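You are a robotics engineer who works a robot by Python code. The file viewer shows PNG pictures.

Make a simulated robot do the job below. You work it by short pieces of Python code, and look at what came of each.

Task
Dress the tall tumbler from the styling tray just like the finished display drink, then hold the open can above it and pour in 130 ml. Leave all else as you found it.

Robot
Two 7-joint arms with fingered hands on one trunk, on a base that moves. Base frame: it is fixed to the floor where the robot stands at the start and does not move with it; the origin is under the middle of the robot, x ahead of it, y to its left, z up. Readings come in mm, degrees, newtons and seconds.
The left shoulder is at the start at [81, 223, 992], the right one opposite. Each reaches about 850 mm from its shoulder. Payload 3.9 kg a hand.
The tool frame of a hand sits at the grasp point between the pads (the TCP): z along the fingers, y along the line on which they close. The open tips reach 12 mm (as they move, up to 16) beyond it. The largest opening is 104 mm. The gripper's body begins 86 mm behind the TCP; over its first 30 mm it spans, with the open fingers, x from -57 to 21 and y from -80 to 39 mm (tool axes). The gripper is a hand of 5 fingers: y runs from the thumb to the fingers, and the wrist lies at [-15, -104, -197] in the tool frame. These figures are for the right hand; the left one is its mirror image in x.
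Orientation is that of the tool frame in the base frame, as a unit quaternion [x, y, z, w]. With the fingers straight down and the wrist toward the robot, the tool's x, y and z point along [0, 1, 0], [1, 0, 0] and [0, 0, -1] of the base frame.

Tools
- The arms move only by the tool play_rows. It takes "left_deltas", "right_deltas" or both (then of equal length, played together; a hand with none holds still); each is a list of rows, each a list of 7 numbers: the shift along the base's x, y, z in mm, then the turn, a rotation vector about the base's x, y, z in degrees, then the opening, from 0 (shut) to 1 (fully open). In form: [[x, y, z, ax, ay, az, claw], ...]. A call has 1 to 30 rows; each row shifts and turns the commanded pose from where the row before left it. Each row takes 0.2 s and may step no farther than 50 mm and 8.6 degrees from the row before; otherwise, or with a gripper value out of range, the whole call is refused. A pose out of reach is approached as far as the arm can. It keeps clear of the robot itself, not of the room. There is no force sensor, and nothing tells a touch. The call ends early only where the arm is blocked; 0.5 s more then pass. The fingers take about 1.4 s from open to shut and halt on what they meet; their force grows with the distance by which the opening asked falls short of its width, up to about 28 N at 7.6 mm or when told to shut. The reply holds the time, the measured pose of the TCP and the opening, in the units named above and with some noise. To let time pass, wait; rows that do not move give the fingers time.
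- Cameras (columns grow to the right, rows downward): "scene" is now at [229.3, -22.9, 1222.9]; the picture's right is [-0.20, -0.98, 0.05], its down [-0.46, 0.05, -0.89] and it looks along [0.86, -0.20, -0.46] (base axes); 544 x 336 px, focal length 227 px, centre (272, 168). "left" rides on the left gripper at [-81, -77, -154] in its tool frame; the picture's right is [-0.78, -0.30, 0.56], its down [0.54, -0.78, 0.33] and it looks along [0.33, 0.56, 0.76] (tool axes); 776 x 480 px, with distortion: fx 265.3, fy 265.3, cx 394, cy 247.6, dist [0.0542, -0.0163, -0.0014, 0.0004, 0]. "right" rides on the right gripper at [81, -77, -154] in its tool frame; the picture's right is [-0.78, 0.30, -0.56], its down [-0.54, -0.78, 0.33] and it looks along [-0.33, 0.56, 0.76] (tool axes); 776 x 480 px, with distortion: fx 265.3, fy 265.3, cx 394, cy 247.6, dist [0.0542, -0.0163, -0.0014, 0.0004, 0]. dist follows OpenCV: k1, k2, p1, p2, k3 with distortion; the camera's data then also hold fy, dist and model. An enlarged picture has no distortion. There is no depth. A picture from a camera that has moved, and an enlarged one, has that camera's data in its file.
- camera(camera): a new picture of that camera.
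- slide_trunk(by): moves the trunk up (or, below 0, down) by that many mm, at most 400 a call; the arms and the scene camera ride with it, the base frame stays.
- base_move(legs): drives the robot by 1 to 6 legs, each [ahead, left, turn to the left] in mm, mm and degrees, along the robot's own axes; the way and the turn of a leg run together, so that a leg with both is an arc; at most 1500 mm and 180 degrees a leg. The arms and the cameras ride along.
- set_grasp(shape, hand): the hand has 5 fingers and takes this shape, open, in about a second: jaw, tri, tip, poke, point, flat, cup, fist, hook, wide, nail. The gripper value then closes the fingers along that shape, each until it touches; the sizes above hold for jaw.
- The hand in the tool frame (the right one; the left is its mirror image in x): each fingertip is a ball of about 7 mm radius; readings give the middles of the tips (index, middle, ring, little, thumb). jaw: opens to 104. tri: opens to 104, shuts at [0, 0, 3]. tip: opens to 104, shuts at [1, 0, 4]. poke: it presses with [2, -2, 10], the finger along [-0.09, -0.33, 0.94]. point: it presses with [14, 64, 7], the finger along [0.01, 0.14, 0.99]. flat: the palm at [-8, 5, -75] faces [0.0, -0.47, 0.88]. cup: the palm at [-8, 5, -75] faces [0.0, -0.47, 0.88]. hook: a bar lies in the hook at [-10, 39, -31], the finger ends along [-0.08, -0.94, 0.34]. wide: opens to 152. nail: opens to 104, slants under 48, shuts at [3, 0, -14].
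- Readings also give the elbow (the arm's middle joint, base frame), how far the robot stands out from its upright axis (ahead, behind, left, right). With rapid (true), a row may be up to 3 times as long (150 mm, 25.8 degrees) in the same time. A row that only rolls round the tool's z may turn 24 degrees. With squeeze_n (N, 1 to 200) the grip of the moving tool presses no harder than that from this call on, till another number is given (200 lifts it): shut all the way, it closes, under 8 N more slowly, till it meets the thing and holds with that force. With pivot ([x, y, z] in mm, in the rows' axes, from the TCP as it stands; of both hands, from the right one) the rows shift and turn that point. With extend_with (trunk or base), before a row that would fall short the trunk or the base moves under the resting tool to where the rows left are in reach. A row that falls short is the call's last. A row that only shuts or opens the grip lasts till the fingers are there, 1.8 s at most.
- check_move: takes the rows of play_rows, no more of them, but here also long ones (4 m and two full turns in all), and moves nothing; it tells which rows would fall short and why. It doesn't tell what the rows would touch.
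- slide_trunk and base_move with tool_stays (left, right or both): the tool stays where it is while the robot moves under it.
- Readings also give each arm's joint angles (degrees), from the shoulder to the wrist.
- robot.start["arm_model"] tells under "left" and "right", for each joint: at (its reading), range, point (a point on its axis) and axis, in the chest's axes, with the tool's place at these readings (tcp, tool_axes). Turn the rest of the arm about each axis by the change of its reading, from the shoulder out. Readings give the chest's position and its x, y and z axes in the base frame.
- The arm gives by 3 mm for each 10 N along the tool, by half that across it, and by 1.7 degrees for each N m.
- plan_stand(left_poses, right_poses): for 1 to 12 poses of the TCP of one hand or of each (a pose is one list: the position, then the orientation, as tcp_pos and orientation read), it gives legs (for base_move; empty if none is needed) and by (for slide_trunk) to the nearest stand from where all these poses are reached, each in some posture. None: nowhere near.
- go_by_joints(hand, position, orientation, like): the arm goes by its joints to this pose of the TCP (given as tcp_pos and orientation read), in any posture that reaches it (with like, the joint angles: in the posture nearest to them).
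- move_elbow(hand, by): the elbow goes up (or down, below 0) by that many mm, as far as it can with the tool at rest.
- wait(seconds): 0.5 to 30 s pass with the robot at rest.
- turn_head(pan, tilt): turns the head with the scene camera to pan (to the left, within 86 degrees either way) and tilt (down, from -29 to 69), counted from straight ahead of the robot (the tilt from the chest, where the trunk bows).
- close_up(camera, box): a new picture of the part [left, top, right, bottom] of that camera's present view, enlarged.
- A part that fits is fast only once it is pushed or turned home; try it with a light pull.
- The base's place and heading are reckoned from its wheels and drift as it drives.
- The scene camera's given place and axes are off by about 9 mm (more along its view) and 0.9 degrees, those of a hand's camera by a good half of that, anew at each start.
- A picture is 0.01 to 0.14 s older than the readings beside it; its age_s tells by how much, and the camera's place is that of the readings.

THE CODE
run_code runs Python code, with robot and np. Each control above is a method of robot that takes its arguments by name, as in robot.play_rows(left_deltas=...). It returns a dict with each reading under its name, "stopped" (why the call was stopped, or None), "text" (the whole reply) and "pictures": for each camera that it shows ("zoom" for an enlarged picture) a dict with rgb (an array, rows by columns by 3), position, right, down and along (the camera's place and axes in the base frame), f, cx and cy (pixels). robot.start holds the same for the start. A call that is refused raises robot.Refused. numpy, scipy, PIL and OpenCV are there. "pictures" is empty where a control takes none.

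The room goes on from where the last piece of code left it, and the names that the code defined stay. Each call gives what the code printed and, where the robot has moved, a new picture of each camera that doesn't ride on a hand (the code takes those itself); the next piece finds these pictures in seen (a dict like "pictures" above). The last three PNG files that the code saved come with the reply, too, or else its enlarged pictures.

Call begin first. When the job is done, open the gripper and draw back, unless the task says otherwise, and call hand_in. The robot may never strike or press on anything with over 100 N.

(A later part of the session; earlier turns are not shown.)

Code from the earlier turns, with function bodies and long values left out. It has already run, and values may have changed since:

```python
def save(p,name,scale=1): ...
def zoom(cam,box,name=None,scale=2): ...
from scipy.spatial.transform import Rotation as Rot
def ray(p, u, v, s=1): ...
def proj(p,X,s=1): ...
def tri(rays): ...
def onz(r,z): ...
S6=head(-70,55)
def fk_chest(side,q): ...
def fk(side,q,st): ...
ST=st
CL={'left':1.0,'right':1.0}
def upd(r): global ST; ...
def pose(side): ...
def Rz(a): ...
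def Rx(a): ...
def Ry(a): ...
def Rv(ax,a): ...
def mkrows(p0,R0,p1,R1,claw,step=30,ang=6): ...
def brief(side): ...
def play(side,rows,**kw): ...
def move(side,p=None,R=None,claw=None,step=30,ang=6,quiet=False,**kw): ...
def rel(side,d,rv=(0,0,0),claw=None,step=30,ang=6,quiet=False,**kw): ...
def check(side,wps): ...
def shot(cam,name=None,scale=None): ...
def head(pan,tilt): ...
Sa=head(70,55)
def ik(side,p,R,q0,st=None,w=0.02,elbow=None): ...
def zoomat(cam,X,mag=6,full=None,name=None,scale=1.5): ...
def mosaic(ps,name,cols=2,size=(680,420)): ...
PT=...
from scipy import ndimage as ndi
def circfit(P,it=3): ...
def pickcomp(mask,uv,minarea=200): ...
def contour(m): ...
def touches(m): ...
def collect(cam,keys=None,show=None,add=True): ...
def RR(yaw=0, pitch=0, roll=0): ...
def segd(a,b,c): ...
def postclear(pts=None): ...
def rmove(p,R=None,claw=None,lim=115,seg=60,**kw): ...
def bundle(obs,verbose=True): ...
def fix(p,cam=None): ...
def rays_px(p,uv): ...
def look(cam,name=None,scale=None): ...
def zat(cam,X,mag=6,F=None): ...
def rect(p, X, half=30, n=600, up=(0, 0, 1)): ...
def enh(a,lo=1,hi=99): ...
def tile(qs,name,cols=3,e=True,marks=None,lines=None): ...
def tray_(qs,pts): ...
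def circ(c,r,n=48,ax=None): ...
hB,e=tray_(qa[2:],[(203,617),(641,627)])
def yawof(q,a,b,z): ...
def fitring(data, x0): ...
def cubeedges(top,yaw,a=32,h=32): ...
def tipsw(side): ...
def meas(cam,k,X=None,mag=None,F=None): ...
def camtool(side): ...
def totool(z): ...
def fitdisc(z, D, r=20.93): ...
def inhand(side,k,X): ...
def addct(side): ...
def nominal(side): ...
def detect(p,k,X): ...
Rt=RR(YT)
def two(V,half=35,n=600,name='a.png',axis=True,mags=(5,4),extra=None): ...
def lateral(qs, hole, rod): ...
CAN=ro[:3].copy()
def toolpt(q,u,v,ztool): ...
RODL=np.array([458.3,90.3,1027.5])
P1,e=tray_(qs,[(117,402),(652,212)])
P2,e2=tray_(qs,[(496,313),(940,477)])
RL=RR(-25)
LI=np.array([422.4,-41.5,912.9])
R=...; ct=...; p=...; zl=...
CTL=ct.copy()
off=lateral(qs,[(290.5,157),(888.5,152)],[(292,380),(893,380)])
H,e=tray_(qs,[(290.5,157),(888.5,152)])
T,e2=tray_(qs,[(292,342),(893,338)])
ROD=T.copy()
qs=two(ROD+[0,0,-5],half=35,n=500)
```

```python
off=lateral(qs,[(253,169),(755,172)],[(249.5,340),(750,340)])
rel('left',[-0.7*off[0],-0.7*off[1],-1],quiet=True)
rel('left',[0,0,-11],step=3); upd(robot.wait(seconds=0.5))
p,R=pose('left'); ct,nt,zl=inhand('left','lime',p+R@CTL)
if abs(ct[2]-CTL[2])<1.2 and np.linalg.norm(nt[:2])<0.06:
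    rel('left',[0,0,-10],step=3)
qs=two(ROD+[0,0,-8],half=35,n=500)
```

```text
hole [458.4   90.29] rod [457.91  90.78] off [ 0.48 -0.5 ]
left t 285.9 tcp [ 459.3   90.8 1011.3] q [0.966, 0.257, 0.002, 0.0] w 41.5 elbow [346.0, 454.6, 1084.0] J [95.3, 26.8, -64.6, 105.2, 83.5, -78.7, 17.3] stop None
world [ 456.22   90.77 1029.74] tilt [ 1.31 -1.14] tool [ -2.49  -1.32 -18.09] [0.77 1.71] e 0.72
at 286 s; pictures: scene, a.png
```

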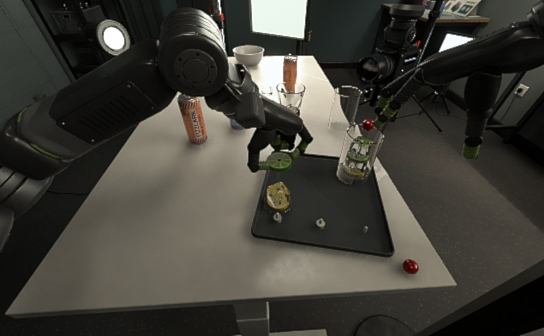

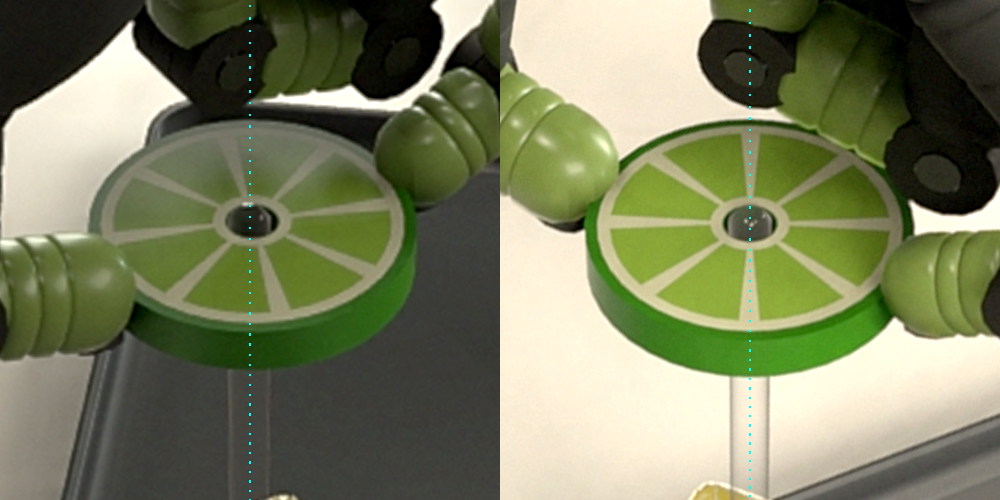

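```python
rel('left',[0,0,-10],step=3)
play('left',[[0,0,0,0,0,0,0.5]]); upd(robot.wait(seconds=0.5))
rel('left',[0,0,70],step=10)
qs=two(ROD+[0,0,-60],half=75,n=500,mags=(3,3))
upd(robot.set_grasp(shape='tri',hand='left')); CL['left']=1.0
play('left',[[0,0,0,0,0,0,0.5]],squeeze_n=200)
RB=RR(15)
check('left',[([560,110,1085],RR(-20)),([hB[0],hB[1],1060],RB),([hB[0],hB[1],923],RB)])
check('left',[([560,110,1085],RR(-40)),([hB[0],hB[1],1060],RR(-75)),([hB[0],hB[1],923],RR(-75))])
```

```text
left t 287.6 tcp [ 458.3   91.  1001.2] q [0.967, 0.256, 0.002, 0.0] w 41.5 elbow [345.5, 459.4, 1077.7] J [94.2, 27.2, -65.1, 105.9, 82.5, -77.9, 17.4] stop None
left t 291.3 tcp [ 459.    90.8 1070.7] q [0.967, 0.256, 0.002, 0.0] w 52.7 elbow [347.2, 447.2, 1120.4] J [101.4, 24.5, -61.6, 99.8, 88.8, -83.3, 16.2] stop None
every row is in reach
left fingertips at the last pose, as now bent (base frame): [[724.0, 89.0, 920.0], [720.0, 105.0, 920.0], [677.0, 110.0, 979.0], [673.0, 120.0, 986.0], [659.0, 79.0, 921.0]]
left hand would fall short: row 2, 3 (row 2: the arm is stretched; short by 28.0 mm and 7.0 degrees; the last pose is in reach with the trunk moved by -50.0 mm; with extend_with the robot looks for a place from which the rows are in reach)
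left fingertips at the last pose, as now bent (base frame): [[691.0, 54.0, 920.0], [708.0, 58.0, 920.0], [713.0, 101.0, 979.0], [723.0, 105.0, 986.0], [682.0, 119.0, 921.0]]
at 294 s; pictures: scene, a.png
```

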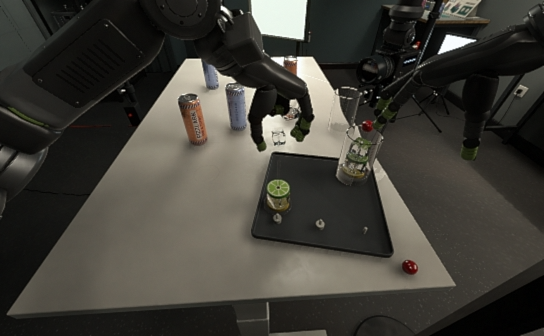

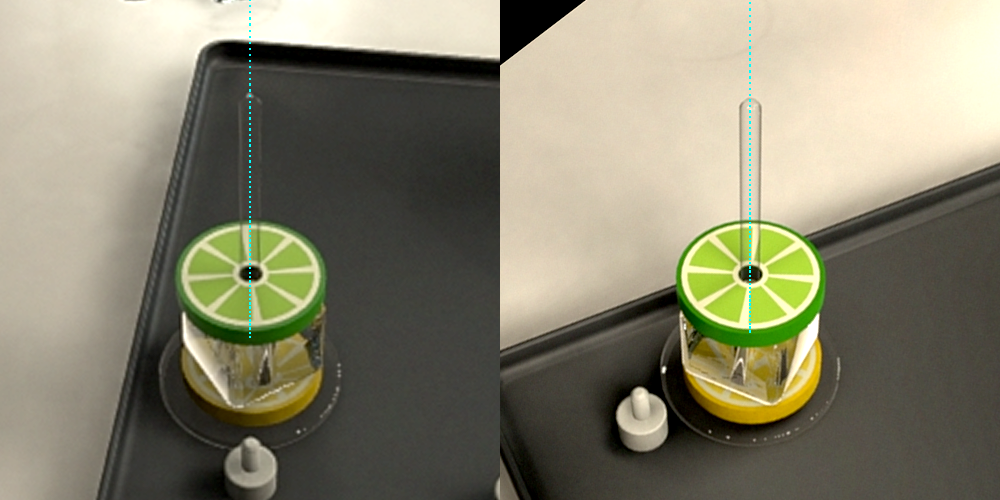

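```python
move('left',[560,110,1085],RR(-25),step=25)
move('left',[hB[0]-10,hB[1],1060],RB,step=25)
move('left',[hB[0],hB[1],1005],RB,step=15)
move('left',[hB[0],hB[1],965],RB,step=12)
upd(robot.wait(seconds=0.5))
top=hB-[0,0,2.0]
zl=zat('left',top-[0,0,12],4)
qs=[rect(zl,top-[0,0,12],35,600)]
tile(qs,'a.png',cols=2,lines=[cubeedges(top,15)],marks=[top])
```

```text
left t 295.7 tcp [ 560.5  110.1 1085.7] q [0.843, 0.538, -0.002, -0.003] w 51.2 elbow [355.1, 417.8, 1154.2] J [109.0, 19.4, -69.4, 83.9, 75.0, -87.1, 38.7] stop None
left t 298.2 tcp [ 679.3   87.2 1058.8] q [0.609, 0.793, 0.001, 0.002] w 51.2 elbow [356.7, 274.1, 1172.6] J [111.8, -5.5, -80.6, 39.5, 61.3, -86.8, 58.0] stop None
left t 300.1 tcp [ 691.1   88.6 1006.9] q [0.609, 0.793, 0.002, 0.002] w 51.2 elbow [363.0, 279.8, 1147.0] J [107.2, -4.4, -84.1, 41.4, 60.6, -82.3, 60.7] stop None
left t 301.3 tcp [689.7  88.1 965.3] q [0.609, 0.793, -0.001, -0.003] w 51.2 elbow [370.4, 286.9, 1124.4] J [103.2, -3.2, -85.0, 44.6, 58.3, -80.7, 63.6] stop None
at 302 s; pictures: scene, a.png
```

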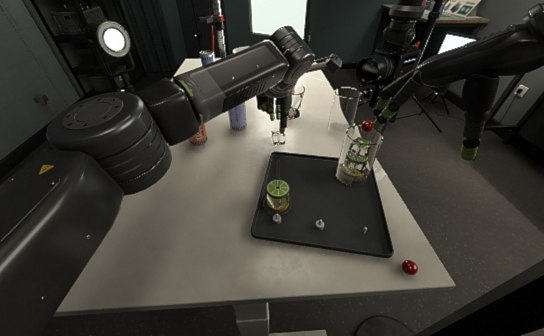

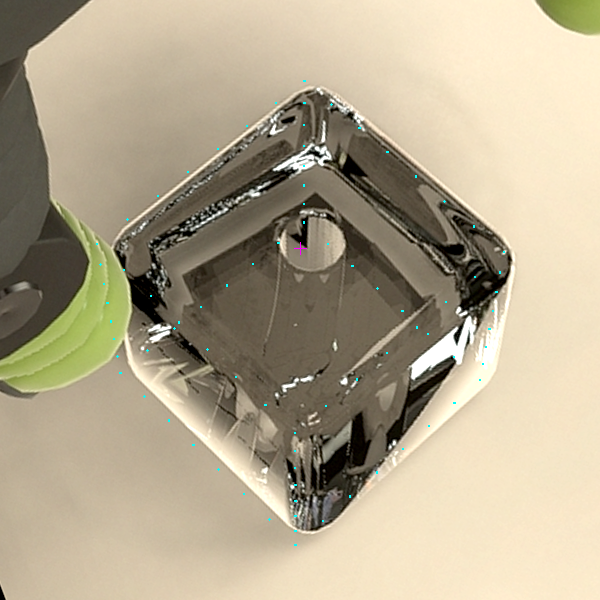

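```python
topB=onz(ray(qs[0],312,243),top[2]); print(topB)
move('left',[topB[0],topB[1],940],RB,step=10)
move('left',[topB[0],topB[1],923.5],RB,step=6)
play('left',[[0,0,0,0,0,0,0.0]],squeeze_n=8); brief('left'); print(ST['left_fingertips'])
zl0=zat('left',topB-[0,0,12],3); p0,R0=pose('left')
rel('left',[0,0,20],step=7)
upd(robot.wait(seconds=0.5)); print(ST['left_fingertips'])
p,R=pose('left'); top=p+R@R0.T@(topB-p0)
zl=zat('left',top-[0,0,12],3)
qs=[rect(zl0,topB-[0,0,12],35,450),rect(zl,top-[0,0,12],35,450)]
tile(qs,'a.png',cols=3,marks=[top]); print(R0.T@(topB-p0))
```

```text
[691.9  87.8 933.6]
left t 302.8 tcp [692.9  87.7 940.1] q [0.608, 0.794, 0.001, 0.0] w 51.2 elbow [371.3, 288.2, 1110.9] J [100.7, -3.0, -85.7, 45.4, 56.3, -78.9, 65.2] stop None
left t 303.8 tcp [691.1  88.4 922.6] q [0.608, 0.794, 0.002, 0.0] w 51.2 elbow [369.5, 289.3, 1103.5] J [100.9, -2.4, -89.1, 46.7, 58.2, -77.3, 67.2] stop None
left t 305.4 tcp [691.1  88.3 922.8] q [0.608, 0.794, 0.001, 0.0] w 30.4 elbow [369.5, 289.3, 1103.5] J [100.9, -2.4, -89.0, 46.7, 58.2, -77.3, 67.1] stop None
[[-7.7, 22.5, 3.2], [9.3, 21.1, 3.9], [25.0, -7.7, -57.1], [35.8, -8.9, -64.4], [0.5, -25.3, 3.7]]
left t 306.5 tcp [691.1  86.5 944.1] q [0.608, 0.794, 0.001, 0.0] w 29.8 elbow [371.4, 290.4, 1116.8] J [102.4, -2.8, -87.8, 45.7, 58.9, -78.7, 65.7] stop None
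[[-7.7, 22.1, 4.0], [9.3, 21.1, 3.9], [25.2, -4.9, -65.4], [37.5, -6.3, -70.0], [0.5, -25.3, 3.7]]
[ -0.7   0.6 -10.8]
at 307 s; pictures: scene, a.png
```

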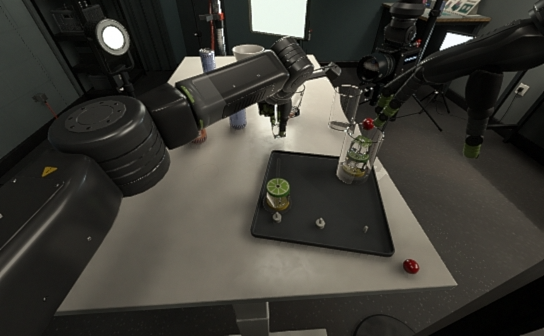

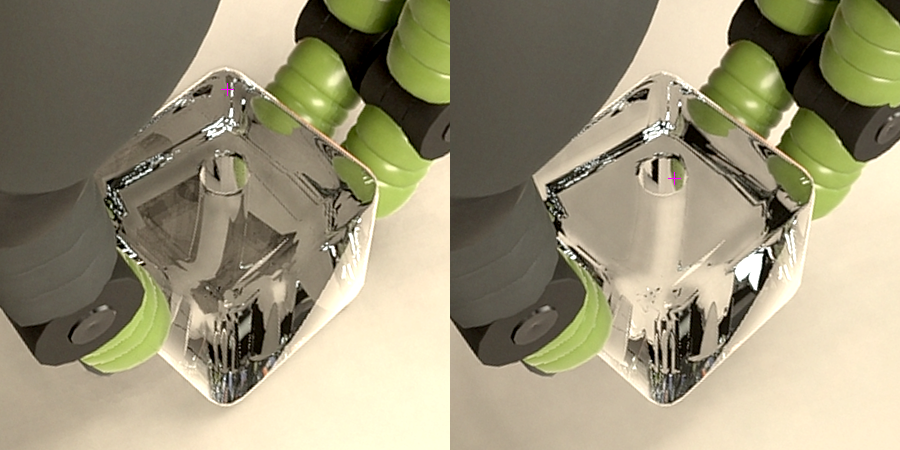

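```python
CTC=toolpt(qs[1],661,175,-10.7); print(CTC)
move('left',[680,88,1075],RB,step=20)
move('left',[560,105,1078],RR(-25),step=20)
move('left',RODL+[0,0.5,54]-Rt@CTC,Rt,step=20)
upd(robot.wait(seconds=0.5))
qs=two(ROD+[0,0,20],half=45,n=650)
```

```text
[  0.8  -1.  -10.7]
left t 308.9 tcp [ 681.4   89.  1074.2] q [0.609, 0.793, -0.002, 0.001] w 29.1 elbow [351.2, 262.8, 1183.9] J [115.5, -6.9, -83.8, 35.3, 66.4, -86.1, 55.7] stop None
left t 310.8 tcp [ 560.2  105.8 1076.4] q [0.843, 0.537, 0.003, 0.0] w 29.1 elbow [349.6, 417.9, 1164.9] J [112.5, 20.1, -75.1, 85.1, 77.8, -82.9, 40.8] stop None
left t 312.7 tcp [ 458.4   88.8 1073.6] q [0.966, 0.258, -0.005, 0.001] w 28.1 elbow [344.3, 451.4, 1137.1] J [105.7, 25.8, -66.4, 99.5, 92.6, -79.6, 16.8] stop None
at 313 s; pictures: scene, a.png
```

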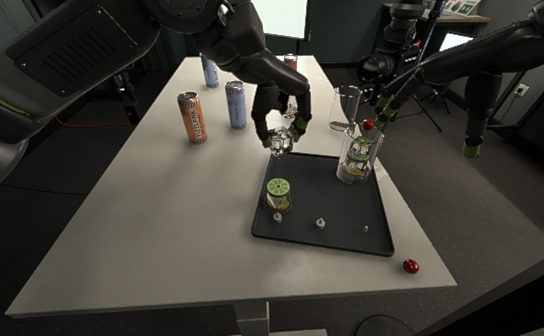

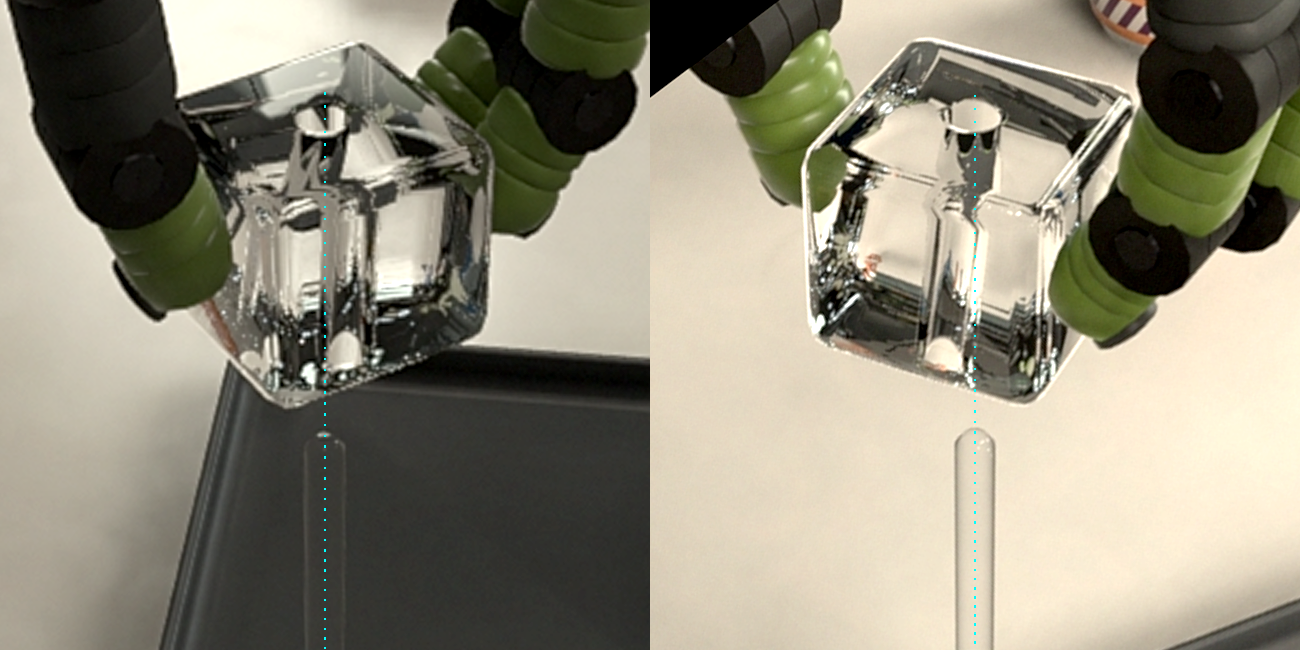

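```python
off=lateral(qs,[(321,117),(973,116)],[(325,470),(975,470)])
H,e=tray_(qs,[(321,117),(973,116)]); print(H,e)
rel('left',[-0.5*off[0],-0.5*off[1],-(H[2]-32-ROD[2]-3)],step=6); upd(robot.wait(seconds=0.5))
qs=two(ROD+[0,0,8],half=40,n=600)
```

```text
hole [457.92  91.24] rod [457.87  90.71] off [0.05 0.52]
[ 457.9   91.3 1085.5] [0.1 0.1]
left t 314.4 tcp [ 458.    87.5 1053.2] q [0.966, 0.259, -0.004, 0.002] w 28.9 elbow [343.1, 452.1, 1130.9] J [104.4, 26.8, -68.3, 101.5, 91.3, -77.3, 17.5] stop None
at 315 s; pictures: scene, a.png
```

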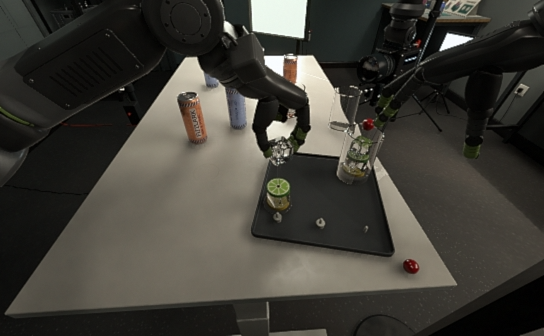

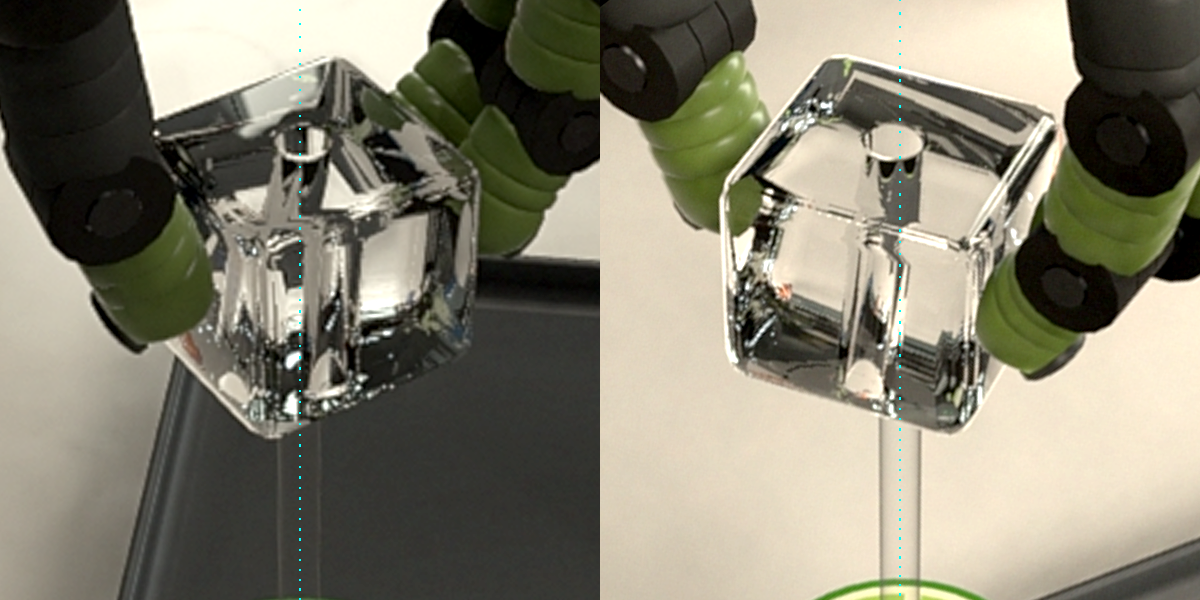

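```python
off=lateral(qs,[(301,142),(895,141)],[(299,460),(900,460)])
rel('left',[-0.8*off[0],-0.8*off[1],-1],quiet=True)
rel('left',[0,0,-16],step=3); upd(robot.wait(seconds=0.5))
p,R=pose('left'); top=p+R@CTC
qs=two(ROD+[0,0,-10],half=45,n=450,extra='left')
tile(qs,'a.png',cols=3,marks=[top]); print(ST['left_fingertips'])
```

```text
hole [457.02  90.61] rod [457.96  90.85] off [-0.94 -0.24]
left t 317.1 tcp [ 458.    88.7 1036.6] q [0.966, 0.259, -0.004, 0.002] w 28.6 elbow [339.7, 457.1, 1116.8] J [102.5, 27.5, -69.0, 102.9, 89.6, -76.0, 17.7] stop None
[[-7.7, 22.1, 4.0], [8.9, 20.9, 3.9], [24.5, -4.0, -65.1], [36.4, -4.5, -69.7], [0.2, -25.0, 2.6]]
at 318 s; pictures: scene, a.png
```

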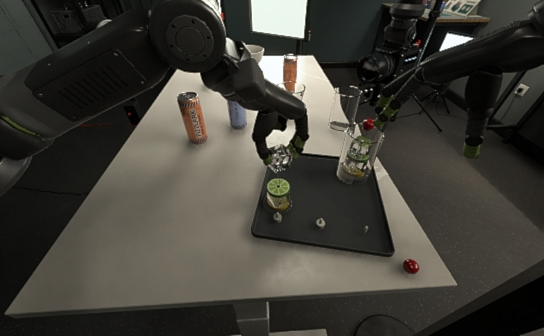

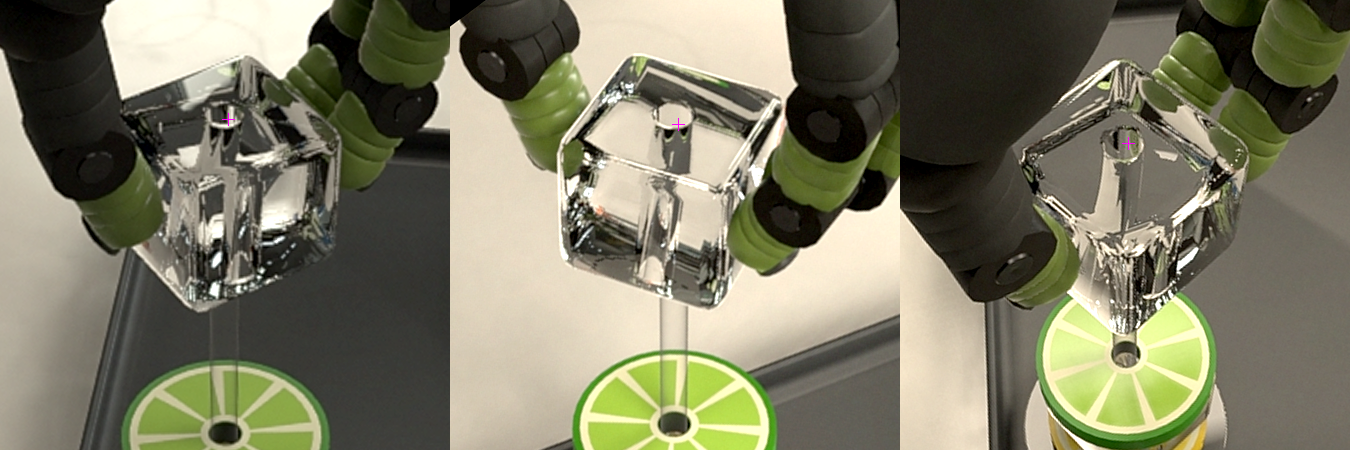

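```python
Lt,e=tray_(qs[:2],[(224,433),(674,424)]); H,e2=tray_(qs[:2],[(224,116),(672,116)]); print(Lt,H,e,e2)
dz=H[2]-32-Lt[2]-2.5; print(dz)
rel('left',[0,0,-dz],step=5); upd(robot.wait(seconds=0.5))
play('left',[[0,0,0,0,0,0,0.48]]); upd(robot.wait(seconds=0.5))
rel('left',[0,0,95],step=12)
qs=two(ROD+[0,0,-55],half=75,n=600,mags=(3,3))
```

```text
[457.8  90.8 960.1] [ 457.3   91.  1049.2] [0.3 0.3] [0.1 0.1]
54.5504706131411
left t 320.3 tcp [458.1  89.4 980.1] q [0.966, 0.259, -0.004, 0.002] w 29.5 elbow [344.1, 470.7, 1086.9] J [96.5, 29.1, -71.8, 106.8, 83.7, -71.7, 18.5] stop None
left t 325.2 tcp [ 459.2   88.5 1076.7] q [0.966, 0.259, -0.004, 0.002] w 49.7 elbow [344.3, 447.7, 1140.4] J [105.9, 25.5, -66.4, 98.9, 92.7, -79.7, 16.7] stop None
at 325 s; pictures: scene, a.png
```

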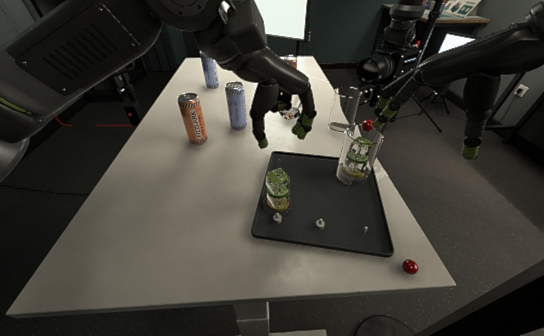

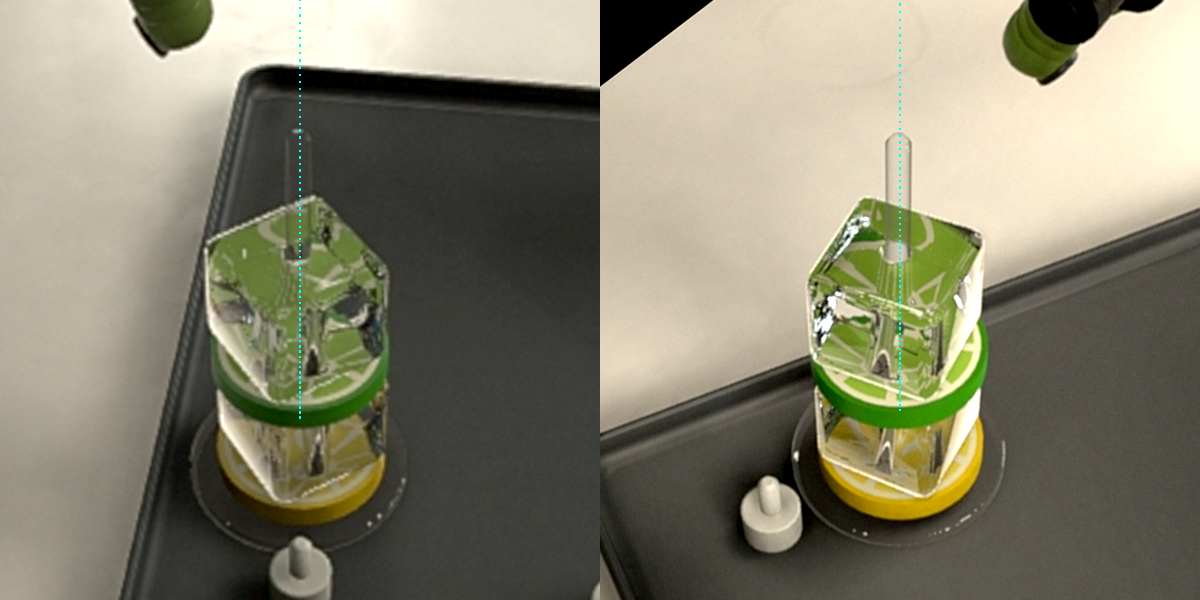

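```python
def stat(bx,by,hd,trunk=0):
    # chest pose for another base place; trunk relative to the present height
    cx=np.interp(trunk,[-80,0],[44,8.1]) if trunk<=0 else 8.1-0.3*trunk
    cz=1089.5+trunk*1.08; pit=7.2-trunk*0.09
    C=Rz(hd)@Ry(pit); c=np.array([bx,by,0])+Rz(hd)@[cx,0,cz]
    return {'chest axes':C.T,'chest position':c}
print(ST['chest position'],ST['chest axes'])
for side,q0 in (('left',[105,10,-60,50,70,-85,30]),('right',[-10,140,45,60,115,-60,40])):
    for b in ((0,100,0),(50,100,0),(50,30,0),(40,60,-20),(40,60,-30)):
        if side=='right' and b[2]!=0: continue
        s=stat(*b); out=[]
        for yaw in ((-45,-25,-5) if side=='left' else (-10,10,30)):
            q,ep,er,pts=ik(side,np.array([762.6,-103.3,1143]),RR(yaw),q0,st=s); out.append((yaw,round(ep),round(er),int(q[3]),int(q[5])))
        print(side,b,out)
def Q(R): return [float(x) for x in Rot.from_matrix(R).as_quat()]
print(robot.plan_stand(left_poses=[[762.6,-103.3,1143,*Q(RR(-25))],[762.6,-103.3,1020,*Q(RR(-25))]])['text'])
print(robot.plan_stand(right_poses=[[762.6,-103.3,1143,*Q(RR(5))],[762.6,-103.3,1020,*Q(RR(5))]])['text'])
```

```text
[8.1, 100.0, 1090.9] [[0.9923, 0.0012, -0.1239], [-0.001, 1.0, 0.001], [0.1239, -0.0009, 0.9923]]
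left (0, 100, 0) [(-45, 74, 21, 7, -50), (-25, 71, 19, 11, -50), (-5, 73, 20, 15, -55)]
left (50, 100, 0) [(-45, 51, 15, 10, -56), (-25, 49, 14, 14, -57), (-5, 53, 16, 19, -62)]
left (50, 30, 0) [(-45, 36, 11, 7, -64), (-25, 32, 10, 7, -65), (-5, 33, 10, 10, -67)]
left (40, 60, -20) [(-45, 11, 4, 7, -74), (-25, 8, 2, 7, -75), (-5, 10, 3, 7, -78)]
left (40, 60, -30) [(-45, 0, 0, 28, -83), (-25, 0, 0, 35, -86), (-5, 0, 0, 31, -90)]
right (0, 100, 0) [(-10, 55, 16, 62, -63), (10, 50, 15, 58, -58), (30, 52, 16, 53, -57)]
right (50, 100, 0) [(-10, 34, 11, 65, -72), (10, 29, 9, 60, -66), (30, 31, 9, 55, -64)]
right (50, 30, 0) [(-10, 53, 16, 74, -68), (10, 46, 14, 69, -62), (30, 44, 13, 65, -58)]
legs: [[0.0, -150.0, 0.0], [0.0, 0.0, -60.0]]
by: 100.0
legs: [[0.0, 0.0, 60.0]]
by: 100.0
at 325 s; pictures: scene
```

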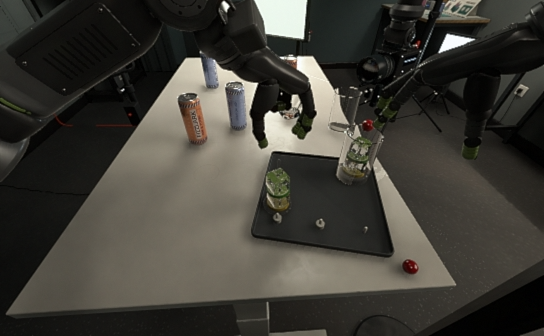

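```python
for S,uv,s in ((S6,(1040,550),2.5),(S6,(1215,612),2.5),(Sa,(235,415),2),(Sa,(245,295),2)):
    print(onz(ray(S,*uv,s),0),onz(ray(S,*uv,s),80))
def side_R(psi,dip=0):
    a=np.array([np.cos(np.radians(psi)),np.sin(np.radians(psi)),0]); x=np.array([0,0,-1.]); y=np.cross(a,x)
    R=np.c_[x,y,a]
    return Rv(y,dip)@R     # dip>0: fingers point downward
def tiltR(R,mu,th):
    n=np.array([-np.sin(np.radians(mu)),np.cos(np.radians(mu)),0]); return Rv(n,th)@R
for b in ((40,60,-30,0),(40,60,-30,60),(30,60,-35,60),(30,70,-40,60),(40,100,-35,60),(40,100,-45,60)):
    s=stat(*b); print('base',b)
    q0=[105,10,-60,50,70,-85,30]
    for name,P,R in (('stand',[458,90,1012],RR(-25)),('over',[762.6,-103.3,1143],RR(-20)),('in',[762.6,-103.3,1020],RR(-20)),('cherry',[326,-128,917],RR(-60)),('chplace',[762.6,-103.3,1060],RR(0)),('can',[690,318,985],side_R(-80)),('pour0',[775,-20,1060],side_R(-50)),('pour',[775,-20,1065],tiltR(side_R(-50),-113,95))):
        q,ep,er,pts=ik('left',np.array(P,float),R,q0,st=s,w=0.01); print('  ',name,round(ep),round(er),q.round(),pts[3].round())
```

```text
[-862.  -923.3    0. ] [-793.9 -865.6   80. ]
[-1374.6  -977.3     0. ] [-1271.6  -915.9    80. ]
[-947.2 1056.6    0. ] [-873.2  989.6   80. ]
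[-917.8 1603.4    0. ] [-845.9 1499.2   80. ]
base (40, 60, -30, 0)
   stand 0 0 [ 104.   68.  -63.  144.   83. -101.   77.] [ 458.  420. 1111.]
   over 0 0 [115.  15. -67.  36.  60. -87.  26.] [ 487.  138. 1192.]
   in 0 0 [100.  25. -68.  57.  56. -83.  38.] [ 515.  184. 1109.]
   cherry 0 0 [  84.   20.  -72.  135.   53. -100.   74.] [ 505.  159. 1022.]
   chplace 0 0 [107.  18. -71.  48.  51. -92.  54.] [ 503.  146. 1145.]
   can 0 0 [ 31.  24.  68.  93.  74. -92.  33.] [376. 298. 822.]
   pour0 0 0 [ 44.  -9.  15. 105. -12. -48.  82.] [350.  88. 836.]
   pour 0 0 [ 51.  41. -28. 106. -11. -46.  50.] [458. 317. 914.]
base (40, 60, -30, 60)
   stand 6 2 [  68.   64.  -47.  144.   66. -103.   72.] [ 448.  417. 1103.]
   over 0 0 [103.  18. -69.  41.  59. -82.  30.] [ 486.  156. 1221.]
   in 0 0 [ 89.  24. -70.  55.  54. -75.  39.] [ 500.  188. 1148.]
   cherry 0 0 [ 71.  23. -80. 132.  41. -92.  70.] [ 483.  191. 1046.]
   chplace 0 0 [ 95.  18. -73.  48.  49. -85.  56.] [ 491.  153. 1180.]
   can 0 0 [ 19.  22.  65.  86.  79. -83.  23.] [331. 312. 873.]
   pour0 0 0 [ 34. -11.  18.  98. -11. -35.  80.] [311. 100. 889.]
   pour 0 0 [ 33.  20.  -8.  99. -11. -31.  25.] [383. 248. 899.]
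base (30, 60, -35, 60)
   stand 10 3 [  55.   69.  -32.  144.   67. -105.   69.] [ 447.  409. 1091.]
   over 0 0 [102.  26. -68.  47.  58. -84.  32.] [ 497.  161. 1214.]
   in 0 0 [ 88.  32. -69.  59.  54. -76.  40.] [ 507.  192. 1144.]
   cherry 0 0 [ 70.  29. -78. 135.  41. -93.  71.] [ 489.  186. 1046.]
   chplace 0 0 [ 95.  26. -72.  53.  49. -87.  57.] [ 501.  157. 1174.]
   can 0 0 [ 19.  24.  73.  85.  78. -87.  22.] [341. 299. 876.]
   pour0 0 0 [ 34. -10.  26. 101.  -6. -36.  73.] [308.  78. 890.]
   pour 0 0 [ 54.  59. -57. 101. -28. -48.  89.] [ 462.  362. 1049.]
base (30, 70, -40, 60)
   stand 16 5 [  48.   71.  -22.  144.   70. -108.   70.] [ 465.  398. 1087.]
   over 0 0 [101.  33. -68.  54.  57. -87.  35.] [ 515.  170. 1207.]
   in 0 0 [ 87.  39. -68.  65.  53. -78.  43.] [ 522.  200. 1140.]
   cherry 0 0 [ 69.  32. -77. 136.  40. -95.  74.] [ 502.  173. 1047.]
   chplace 0 0 [ 94.  33. -71.  59.  48. -90.  60.] [ 518.  165. 1169.]
   can 0 0 [ 17.  24.  81.  87.  77. -90.  22.] [354. 287. 873.]
   pour0 0 0 [ 34. -10.  32. 104.  -5. -37.  69.] [308.  66. 889.]
   pour 0 0 [ 61.  67. -68. 105. -28. -53.  97.] [ 482.  369. 1087.]
base (40, 100, -35, 60)
   stand 5 2 [  78.   64.  -58.  144.   66. -104.   80.] [ 485.  411. 1124.]
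   over 0 0 [103.  19. -69.  40.  57. -83.  32.] [ 495.  165. 1222.]
   in 0 0 [ 90.  26. -71.  54.  53. -76.  42.] [ 512.  196. 1149.]
   cherry 0 0 [ 71.  22. -79. 128.  40. -93.  72.] [ 491.  184. 1049.]
   chplace 0 0 [ 96.  19. -74.  46.  49. -86.  58.] [ 500.  159. 1181.]
   can 0 0 [ 18.  18.  71.  93.  77. -84.  25.] [336. 312. 862.]
   pour0 0 0 [ 34. -11.  20.  99. -17. -35.  85.] [313. 115. 889.]
   pour 0 0 [ 59.  53. -61. 100. -28. -52.  87.] [ 484.  370. 1047.]
base (40, 100, -45, 60)
   stand 22 7 [  54.   69.  -27.  144.   72. -113.   77.] [ 510.  376. 1091.]
   over 0 0 [101.  38. -67.  58.  56. -90.  39.] [ 538.  182. 1203.]
   in 0 0 [ 87.  43. -68.  69.  52. -80.  47.] [ 545.  211. 1138.]
   cherry 0 0 [ 69.  31. -77. 135.  39. -98.  78.] [ 517.  155. 1046.]
   chplace 0 0 [ 93.  37. -71.  63.  47. -93.  63.] [ 540.  175. 1166.]
   can 0 0 [ 15.  21.  88.  94.  77. -92.  24.] [364. 283. 862.]
   pour0 0 0 [ 33. -11.  34. 107.  -9. -37.  72.] [311.  74. 885.]
   pour 0 0 [ 65.  71. -75. 109. -27. -60.  99.] [ 512.  375. 1103.]
at 325 s; pictures: none, as the robot has not moved
```

```python
upd(robot.set_grasp(shape='tip',hand='right')); CL['right']=1.0
play('right',[[0,0,0,0,0,0,0.3]])
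check('right',[([360,-140,1120],RR(20)),([250,-190,1120],RR(0))])
rmove([360,-140,1120],RR(20))
rmove([250,-190,1120],RR(0))
print(fk('right',ST['right_joint angles'],ST)[2], ST['stands out'])
```

```text
every row is in reach
right fingertips at the last pose, as now bent (base frame): [[270.0, -189.0, 1117.0], [245.0, -199.0, 1167.0], [242.0, -215.0, 1175.0], [241.0, -226.0, 1182.0], [228.0, -190.0, 1117.0]]
right t 330.3 tcp [ 360.5 -139.8 1120. ] q [0.575, 0.818, -0.001, -0.002] w 32.1 elbow [64.5, -402.9, 1255.5] J [6.7, 118.8, 38.3, 124.8, 116.9, -67.5, 31.6] stop None
post (213, 197)
right t 333.1 tcp [ 249.2 -190.6 1118.9] q [0.704, 0.71, 0.001, 0.001] w 32.1 elbow [20.7, -436.6, 1170.4] J [35.7, 103.5, 34.1, 137.7, 117.9, -96.2, 54.0] stop None
post (270, 258)
[[  43.5  -53.1 1086. ]
 [  43.6 -122.6 1086. ]
 [  32.6 -218.2 1106. ]
 [  16.3 -438.6 1170.3]
 [  59.9 -371.5 1228.5]
 [ 141.  -205.5 1318.7]
 [ 174.3 -205.4 1275. ]] [524.0, 413.0, 419.0, 614.0]
at 333 s; pictures: scene
```

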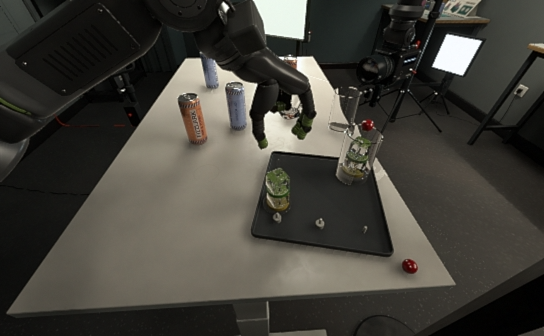

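```python
move('left',[470,250,1120],RR(-30),step=25)
upd(robot.slide_trunk(by=60)); brief('left'); brief('right'); print(ST['chest position'])
upd(robot.base_move(legs=[[0,0,-15]])); print(ST['robot x, y, heading'],ST['stopped'],postclear(),ST['right_tcp_pos'])
upd(robot.base_move(legs=[[0,0,-15]])); print(ST['robot x, y, heading'],ST['stopped'],postclear(),ST['right_tcp_pos'])
x,y,h=ST['robot x, y, heading']; d=Rz(-h)@np.array([40-x,60-y,0])
upd(robot.base_move(legs=[[float(d[0]),float(d[1]),0]])); print(ST['text']); print(postclear())
upd(robot.turn_head(pan=25,tilt=42))
```

```text
left t 335.7 tcp [ 471.4  252.4 1118.8] q [0.868, 0.496, -0.001, -0.003] w 49.7 elbow [275.4, 548.5, 1155.0] J [112.5, 45.8, -64.8, 104.9, 91.1, -90.3, 31.3] stop None
left t 337.0 tcp [ 471.7  252.8 1178.8] q [0.866, 0.5, -0.001, -0.002] w 49.7 elbow [293.7, 516.1, 1168.6] J [94.9, 38.0, -46.6, 101.7, 80.1, -101.8, 28.2] stop None
right t 337.0 tcp [ 248.1 -190.  1179.7] q [0.707, 0.708, -0.002, -0.001] w 32.1 elbow [-35.9, -422.9, 1264.8] J [39.6, 112.2, 18.5, 136.7, 117.8, -85.4, 49.4] stop None
[-13.2, 100.7, 1148.9]
[-0.9, 100.1, -14.8] None (336, 358) [164.5, -244.8, 1180.5]
[0.1, 104.5, -29.6] None (407, 429) [69.9, -274.3, 1179.2]
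t: 341.6
left_tcp_pos: [523.2, -47.8, 1180.4]
left_orientation: [0.966, 0.259, 0.001, -0.002]
left_grip_width: 49.7
left_shape: tri
left_fingertips: [[-9.1, 32.2, 4.1], [8.3, 31.2, 4.1], [25.7, -6.6, -53.9], [36.5, -8.7, -61.4], [0.0, -33.0, 3.5]]
left_joint angles: [95.1, 38.0, -46.7, 101.7, 80.1, -101.9, 28.2]
left_elbow: [500.2, 267.3, 1168.4]
right_tcp_pos: [107.9, -320.3, 1180.1]
right_orientation: [0.866, 0.501, -0.001, -0.001]
right_grip_width: 32.1
right_shape: tip
right_fingertips: [[-0.8, 22.5, 4.7], [-8.9, -4.5, -46.7], [-25.4, -7.4, -54.4], [-36.8, -7.7, -61.0], [0.1, -23.1, 2.6]]
right_joint angles: [39.6, 112.2, 18.6, 136.7, 117.9, -85.5, 49.4]
right_elbow: [-251.3, -382.6, 1265.6]
trunk travel left (down, up): [-265.0, 127.0]
robot x, y, heading: [38.9, 55.9, -29.8]
stands out: [537.0, 387.0, 493.0, 603.0]
chest position: [28.1, 61.6, 1149.8]
chest axes: [[0.8657, -0.4971, -0.0585], [0.498, 0.8672, 0.0005], [0.0505, -0.0295, 0.9983]]
head pan, tilt: [-0.1, 35.1]
(352, 389)
at 343 s; pictures: scene
```

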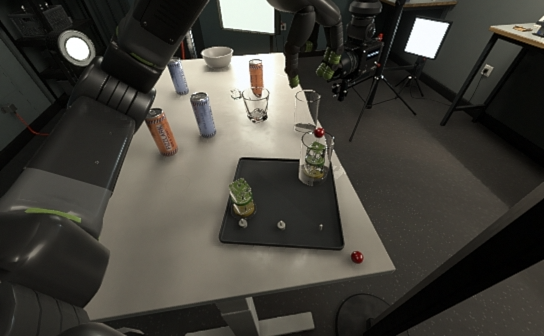

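```python
FS=look('scene')
for k in ('cherry','dch'):
    z,D=meas('scene',k,F=FS); print(k,PT[k],onz(D['ray'],PT[k][2]),D['r'],D['e'])
PEG=[np.array([418.3,92.1,928.5]),P1.copy(),P2.copy()]
TT=np.array([762.6,-103.3,1021.2])
pts=PEG+[ROD,CAN]
qs=[rect(zat('scene',P,6,FS),P,20 if i<4 else 40,400) for i,P in enumerate(pts)]+[rect(zat('scene',TT,6,FS),TT,50,400)]
tile(qs,'a.png',cols=3,marks=pts,lines=[circ(TT,35.1),circ(CAN,24.7)])
check('left',[([640,-60,1160],RR(-35)),([762.6,-103.3,1146],RR(-20)),([762.6,-103.3,1020],RR(-20))])
check('left',[([458,90,1150],RR(-50)),([458,90,1012],RR(-50))])
check('left',[([400,-80,1150],RR(-60)),([326,-128,1100],RR(-60)),([326,-128,917],RR(-60))])
```

```text
cherry [ 326.4 -127.9  913.5] [ 326.9 -128.   913.5] 11.468972820014168 0.14801281350199466
dch [ 551.7  -87.6 1043.7] [ 551.9  -87.6 1043.7] 11.47441397694968 0.27520241351871055
every row is in reach
left fingertips at the last pose, as now bent (base frame): [[789.0, -123.0, 1016.0], [796.0, -106.0, 1016.0], [765.0, -78.0, 1075.0], [767.0, -67.0, 1082.0], [732.0, -92.0, 1017.0]]
every row is in reach
left fingertips at the last pose, as now bent (base frame): [[472.0, 60.0, 1008.0], [486.0, 71.0, 1008.0], [473.0, 111.0, 1067.0], [481.0, 120.0, 1074.0], [437.0, 115.0, 1009.0]]
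every row is in reach
left fingertips at the last pose, as now bent (base frame): [[334.0, -160.0, 913.0], [351.0, -152.0, 913.0], [345.0, -110.0, 972.0], [353.0, -103.0, 979.0], [310.0, -100.0, 914.0]]
at 343 s; pictures: scene, a.png
```

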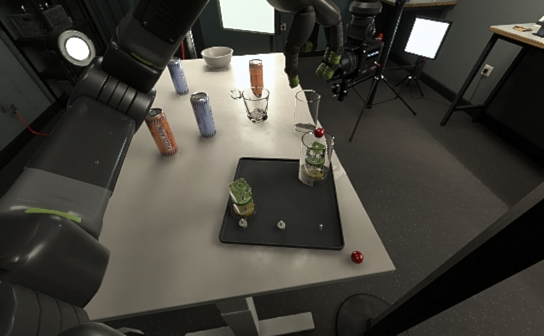

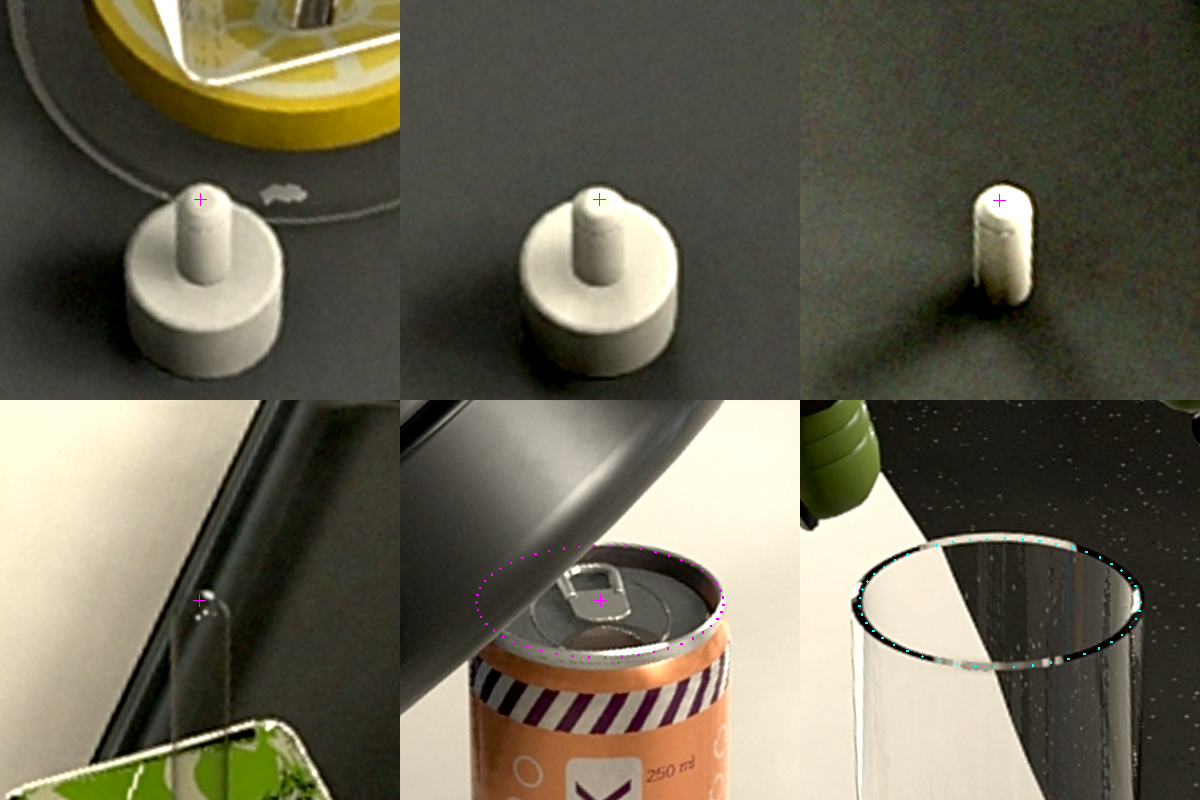

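```python
upd(robot.set_grasp(shape='tip',hand='left')); CL['left']=1.0
play('left',[[0,0,0,0,0,0,0.25]],squeeze_n=200)
RI=RR(-20)
move('left',[640,-60,1160],RR(-35),step=25)
move('left',[762.6,-103.3,1146],RI,step=20)
move('left',[762.6,-103.3,1070],RI,step=15)
upd(robot.wait(seconds=0.5))
zl=zat('left',TT-[0,0,30],2.2); zs=zat('scene',TT,4)
qs=[rect(zl,TT-[0,0,20],65,650),rect(zs,TT+[0,0,10],65,650)]
tile(qs,'a.png',cols=2,e=False,lines=[circ(TT,35.1),circ(TT-[0,0,118],36.3)],marks=tipsw('left')[[0,4]])
```

```text
left t 347.2 tcp [ 639.6  -59.5 1160.5] q [0.886, 0.463, -0.001, -0.002] w 24.3 elbow [505.5, 245.9, 1172.4] J [96.1, 34.1, -53.6, 83.9, 62.8, -99.1, 34.5] stop None
left t 349.9 tcp [ 763.8 -104.4 1146.2] q [0.819, 0.574, 0.003, 0.0] w 24.3 elbow [483.7, 145.3, 1209.0] J [102.5, 16.0, -58.5, 39.6, 50.1, -85.0, 26.6] stop None
left t 351.7 tcp [ 762.7 -103.4 1070. ] q [0.819, 0.574, -0.003, 0.002] w 24.3 elbow [494.3, 171.3, 1156.8] J [92.8, 21.5, -59.9, 51.5, 49.4, -81.6, 33.2] stop None
at 352 s; pictures: scene, a.png
```

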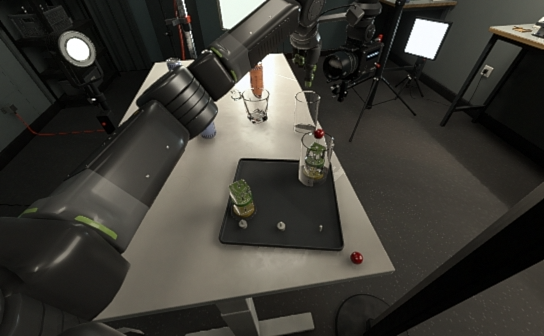

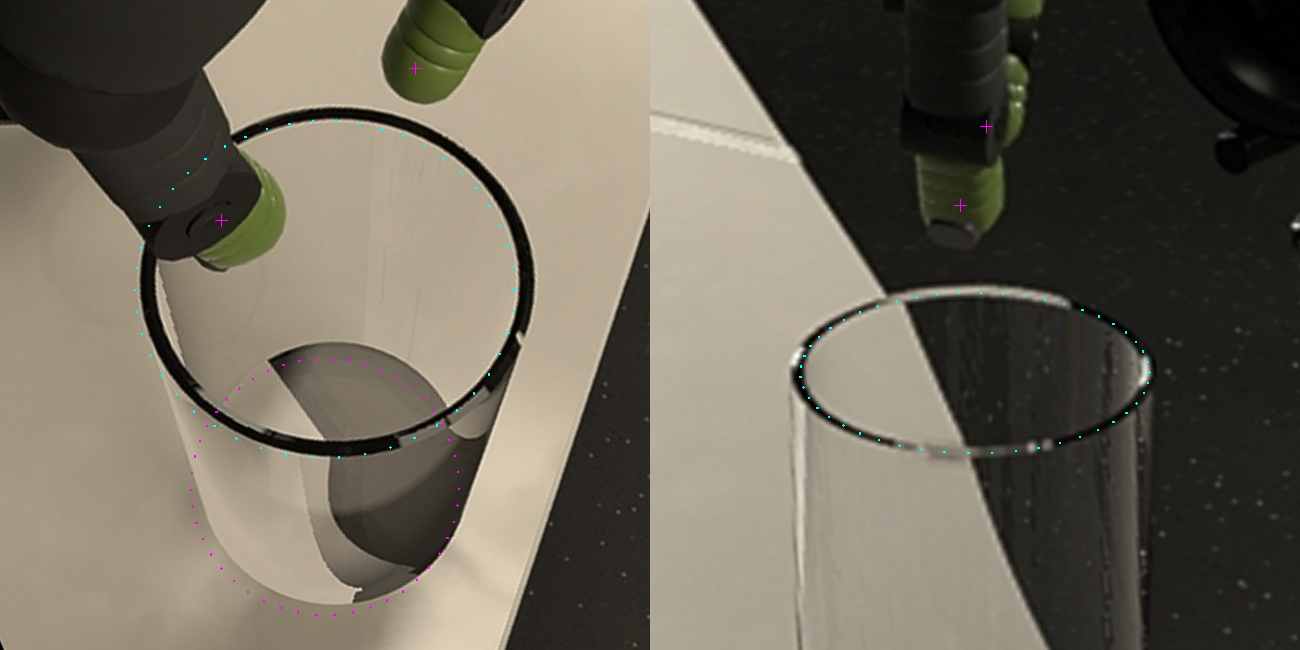

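```python
def ringedges(q,c,r0,z):
    g=q['rgb'].astype(np.float32).mean(2); inn=[];out=[]
    rr=np.arange(r0-7,r0+7,0.05)
    for a in np.arange(0,360,3):
        P=np.c_[c[0]+rr*np.cos(np.radians(a)),c[1]+rr*np.sin(np.radians(a)),0*rr+z]; uv=proj(q,P)
        v=ndi.map_coordinates(g,[uv[:,1],uv[:,0]],order=1)
        lo=v.min(); 
        if lo>45 or min(v[:15].mean(),v[-15:].mean())<100: continue
        dk=np.where(v<(lo+min(v[:15].mean(),v[-15:].mean()))/2)[0]
        if dk[-1]-dk[0]+1!=len(dk): continue
        inn.append(P[dk[0],:2]); out.append(P[dk[-1],:2])
    return circfit(np.array(inn)),circfit(np.array(out)),len(inn)
with np.printoptions(precision=2):
    for z in (1019,1021.2): print(z,ringedges(zl,[764.5,-105],35,z))
rs,e=fitring([(qs[1],[(797,372),(1147,370),(972,289),(972,453),(860,311),(1085,310),(860,434),(1090,433)])],[762,-103,1021,35]); print(rs,e)
for z in (1019,1021.2,1023):
    P=[onz(ray(qs[1],u-650,v),z) for u,v in [(791,372),(1153,370),(803,372),(1141,370),(972,289),(972,453)]]
    print(z,np.linalg.norm(P[0]-P[1])/2,np.linalg.norm(P[2]-P[3])/2,(P[0]+P[1])/2,np.linalg.norm(P[4]-P[5])/2)
print(zl['position'],pose('left')[0])
```

```text
1019 ((array([ 766.32, -103.91]), np.float64(34.27774827328053), np.float64(0.5761281521330407)), (array([ 766.25, -103.97]), np.float64(36.92037348968643), np.float64(0.3347015189702949)), 86)
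1021.2 ((array([ 765.26, -104.4 ]), np.float64(33.90547928361977), np.float64(0.34412920078888826)), (array([ 765.19, -104.47]), np.float64(36.52755492606607), np.float64(0.2711139026322997)), 82)
[ 151.1   37.  1345.6    0. ] 1.0356303043192517e-05
1019 36.64830398854134 34.21892323465535 [ 766.2 -103.5 1019. ] 36.19008912161697
1021.2 36.401441395719985 33.98842492521369 [ 762.1 -102.6 1021.2] 35.94631305935242
1023 36.19946291068431 33.79983539930688 [ 758.7 -101.8 1023. ] 35.746859917499656
[ 666.5 -150.2 1224.6] [ 762.7 -103.5 1070. ]
at 352 s; pictures: none, as the robot has not moved
```

```python
TL=np.array([765.2,-104.4,1021.2])
move('left',[755,-100,1135],RI,step=20)
move('left',[600,20,1130],RR(-35),step=25)
RS=RR(-50)
move('left',[458,90,1110],RS,step=25)
move('left',[458,90.4,1048],RS,step=12)
upd(robot.turn_head(pan=35,tilt=40)); upd(robot.wait(seconds=0.5))
V=ROD+[0,0,3]
qs=[rect(zat('scene',V,6),V,35,600),rect(zat('left',V,4),V,35,600)]
tile(qs,'a.png',cols=2,marks=[*tipsw('left')[[0,4]],ROD])
```

```text
left t 353.5 tcp [ 754.6  -99.5 1135.1] q [0.819, 0.573, -0.003, 0.001] w 24.3 elbow [489.4, 158.5, 1195.4] J [99.5, 19.1, -58.0, 47.2, 50.2, -86.8, 30.1] stop None
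left t 356.4 tcp [ 601.9   18.6 1129. ] q [0.888, 0.46, 0.004, 0.001] w 24.4 elbow [491.7, 334.1, 1143.1] J [89.6, 49.4, -49.9, 104.5, 68.9, -99.9, 39.4] stop None
left t 358.5 tcp [ 456.4   90.9 1110.9] q [0.938, 0.346, -0.002, -0.001] w 24.4 elbow [440.1, 428.8, 1141.6] J [83.1, 68.2, -37.8, 134.2, 91.1, -96.8, 43.5] stop None
left t 360.8 tcp [ 460.    90.  1047.3] q [0.941, 0.338, 0.001, 0.002] w 24.4 elbow [415.5, 456.1, 1124.6] J [71.2, 74.6, -40.4, 139.8, 82.6, -84.9, 41.6] stop None
at 362 s; pictures: scene, a.png
```

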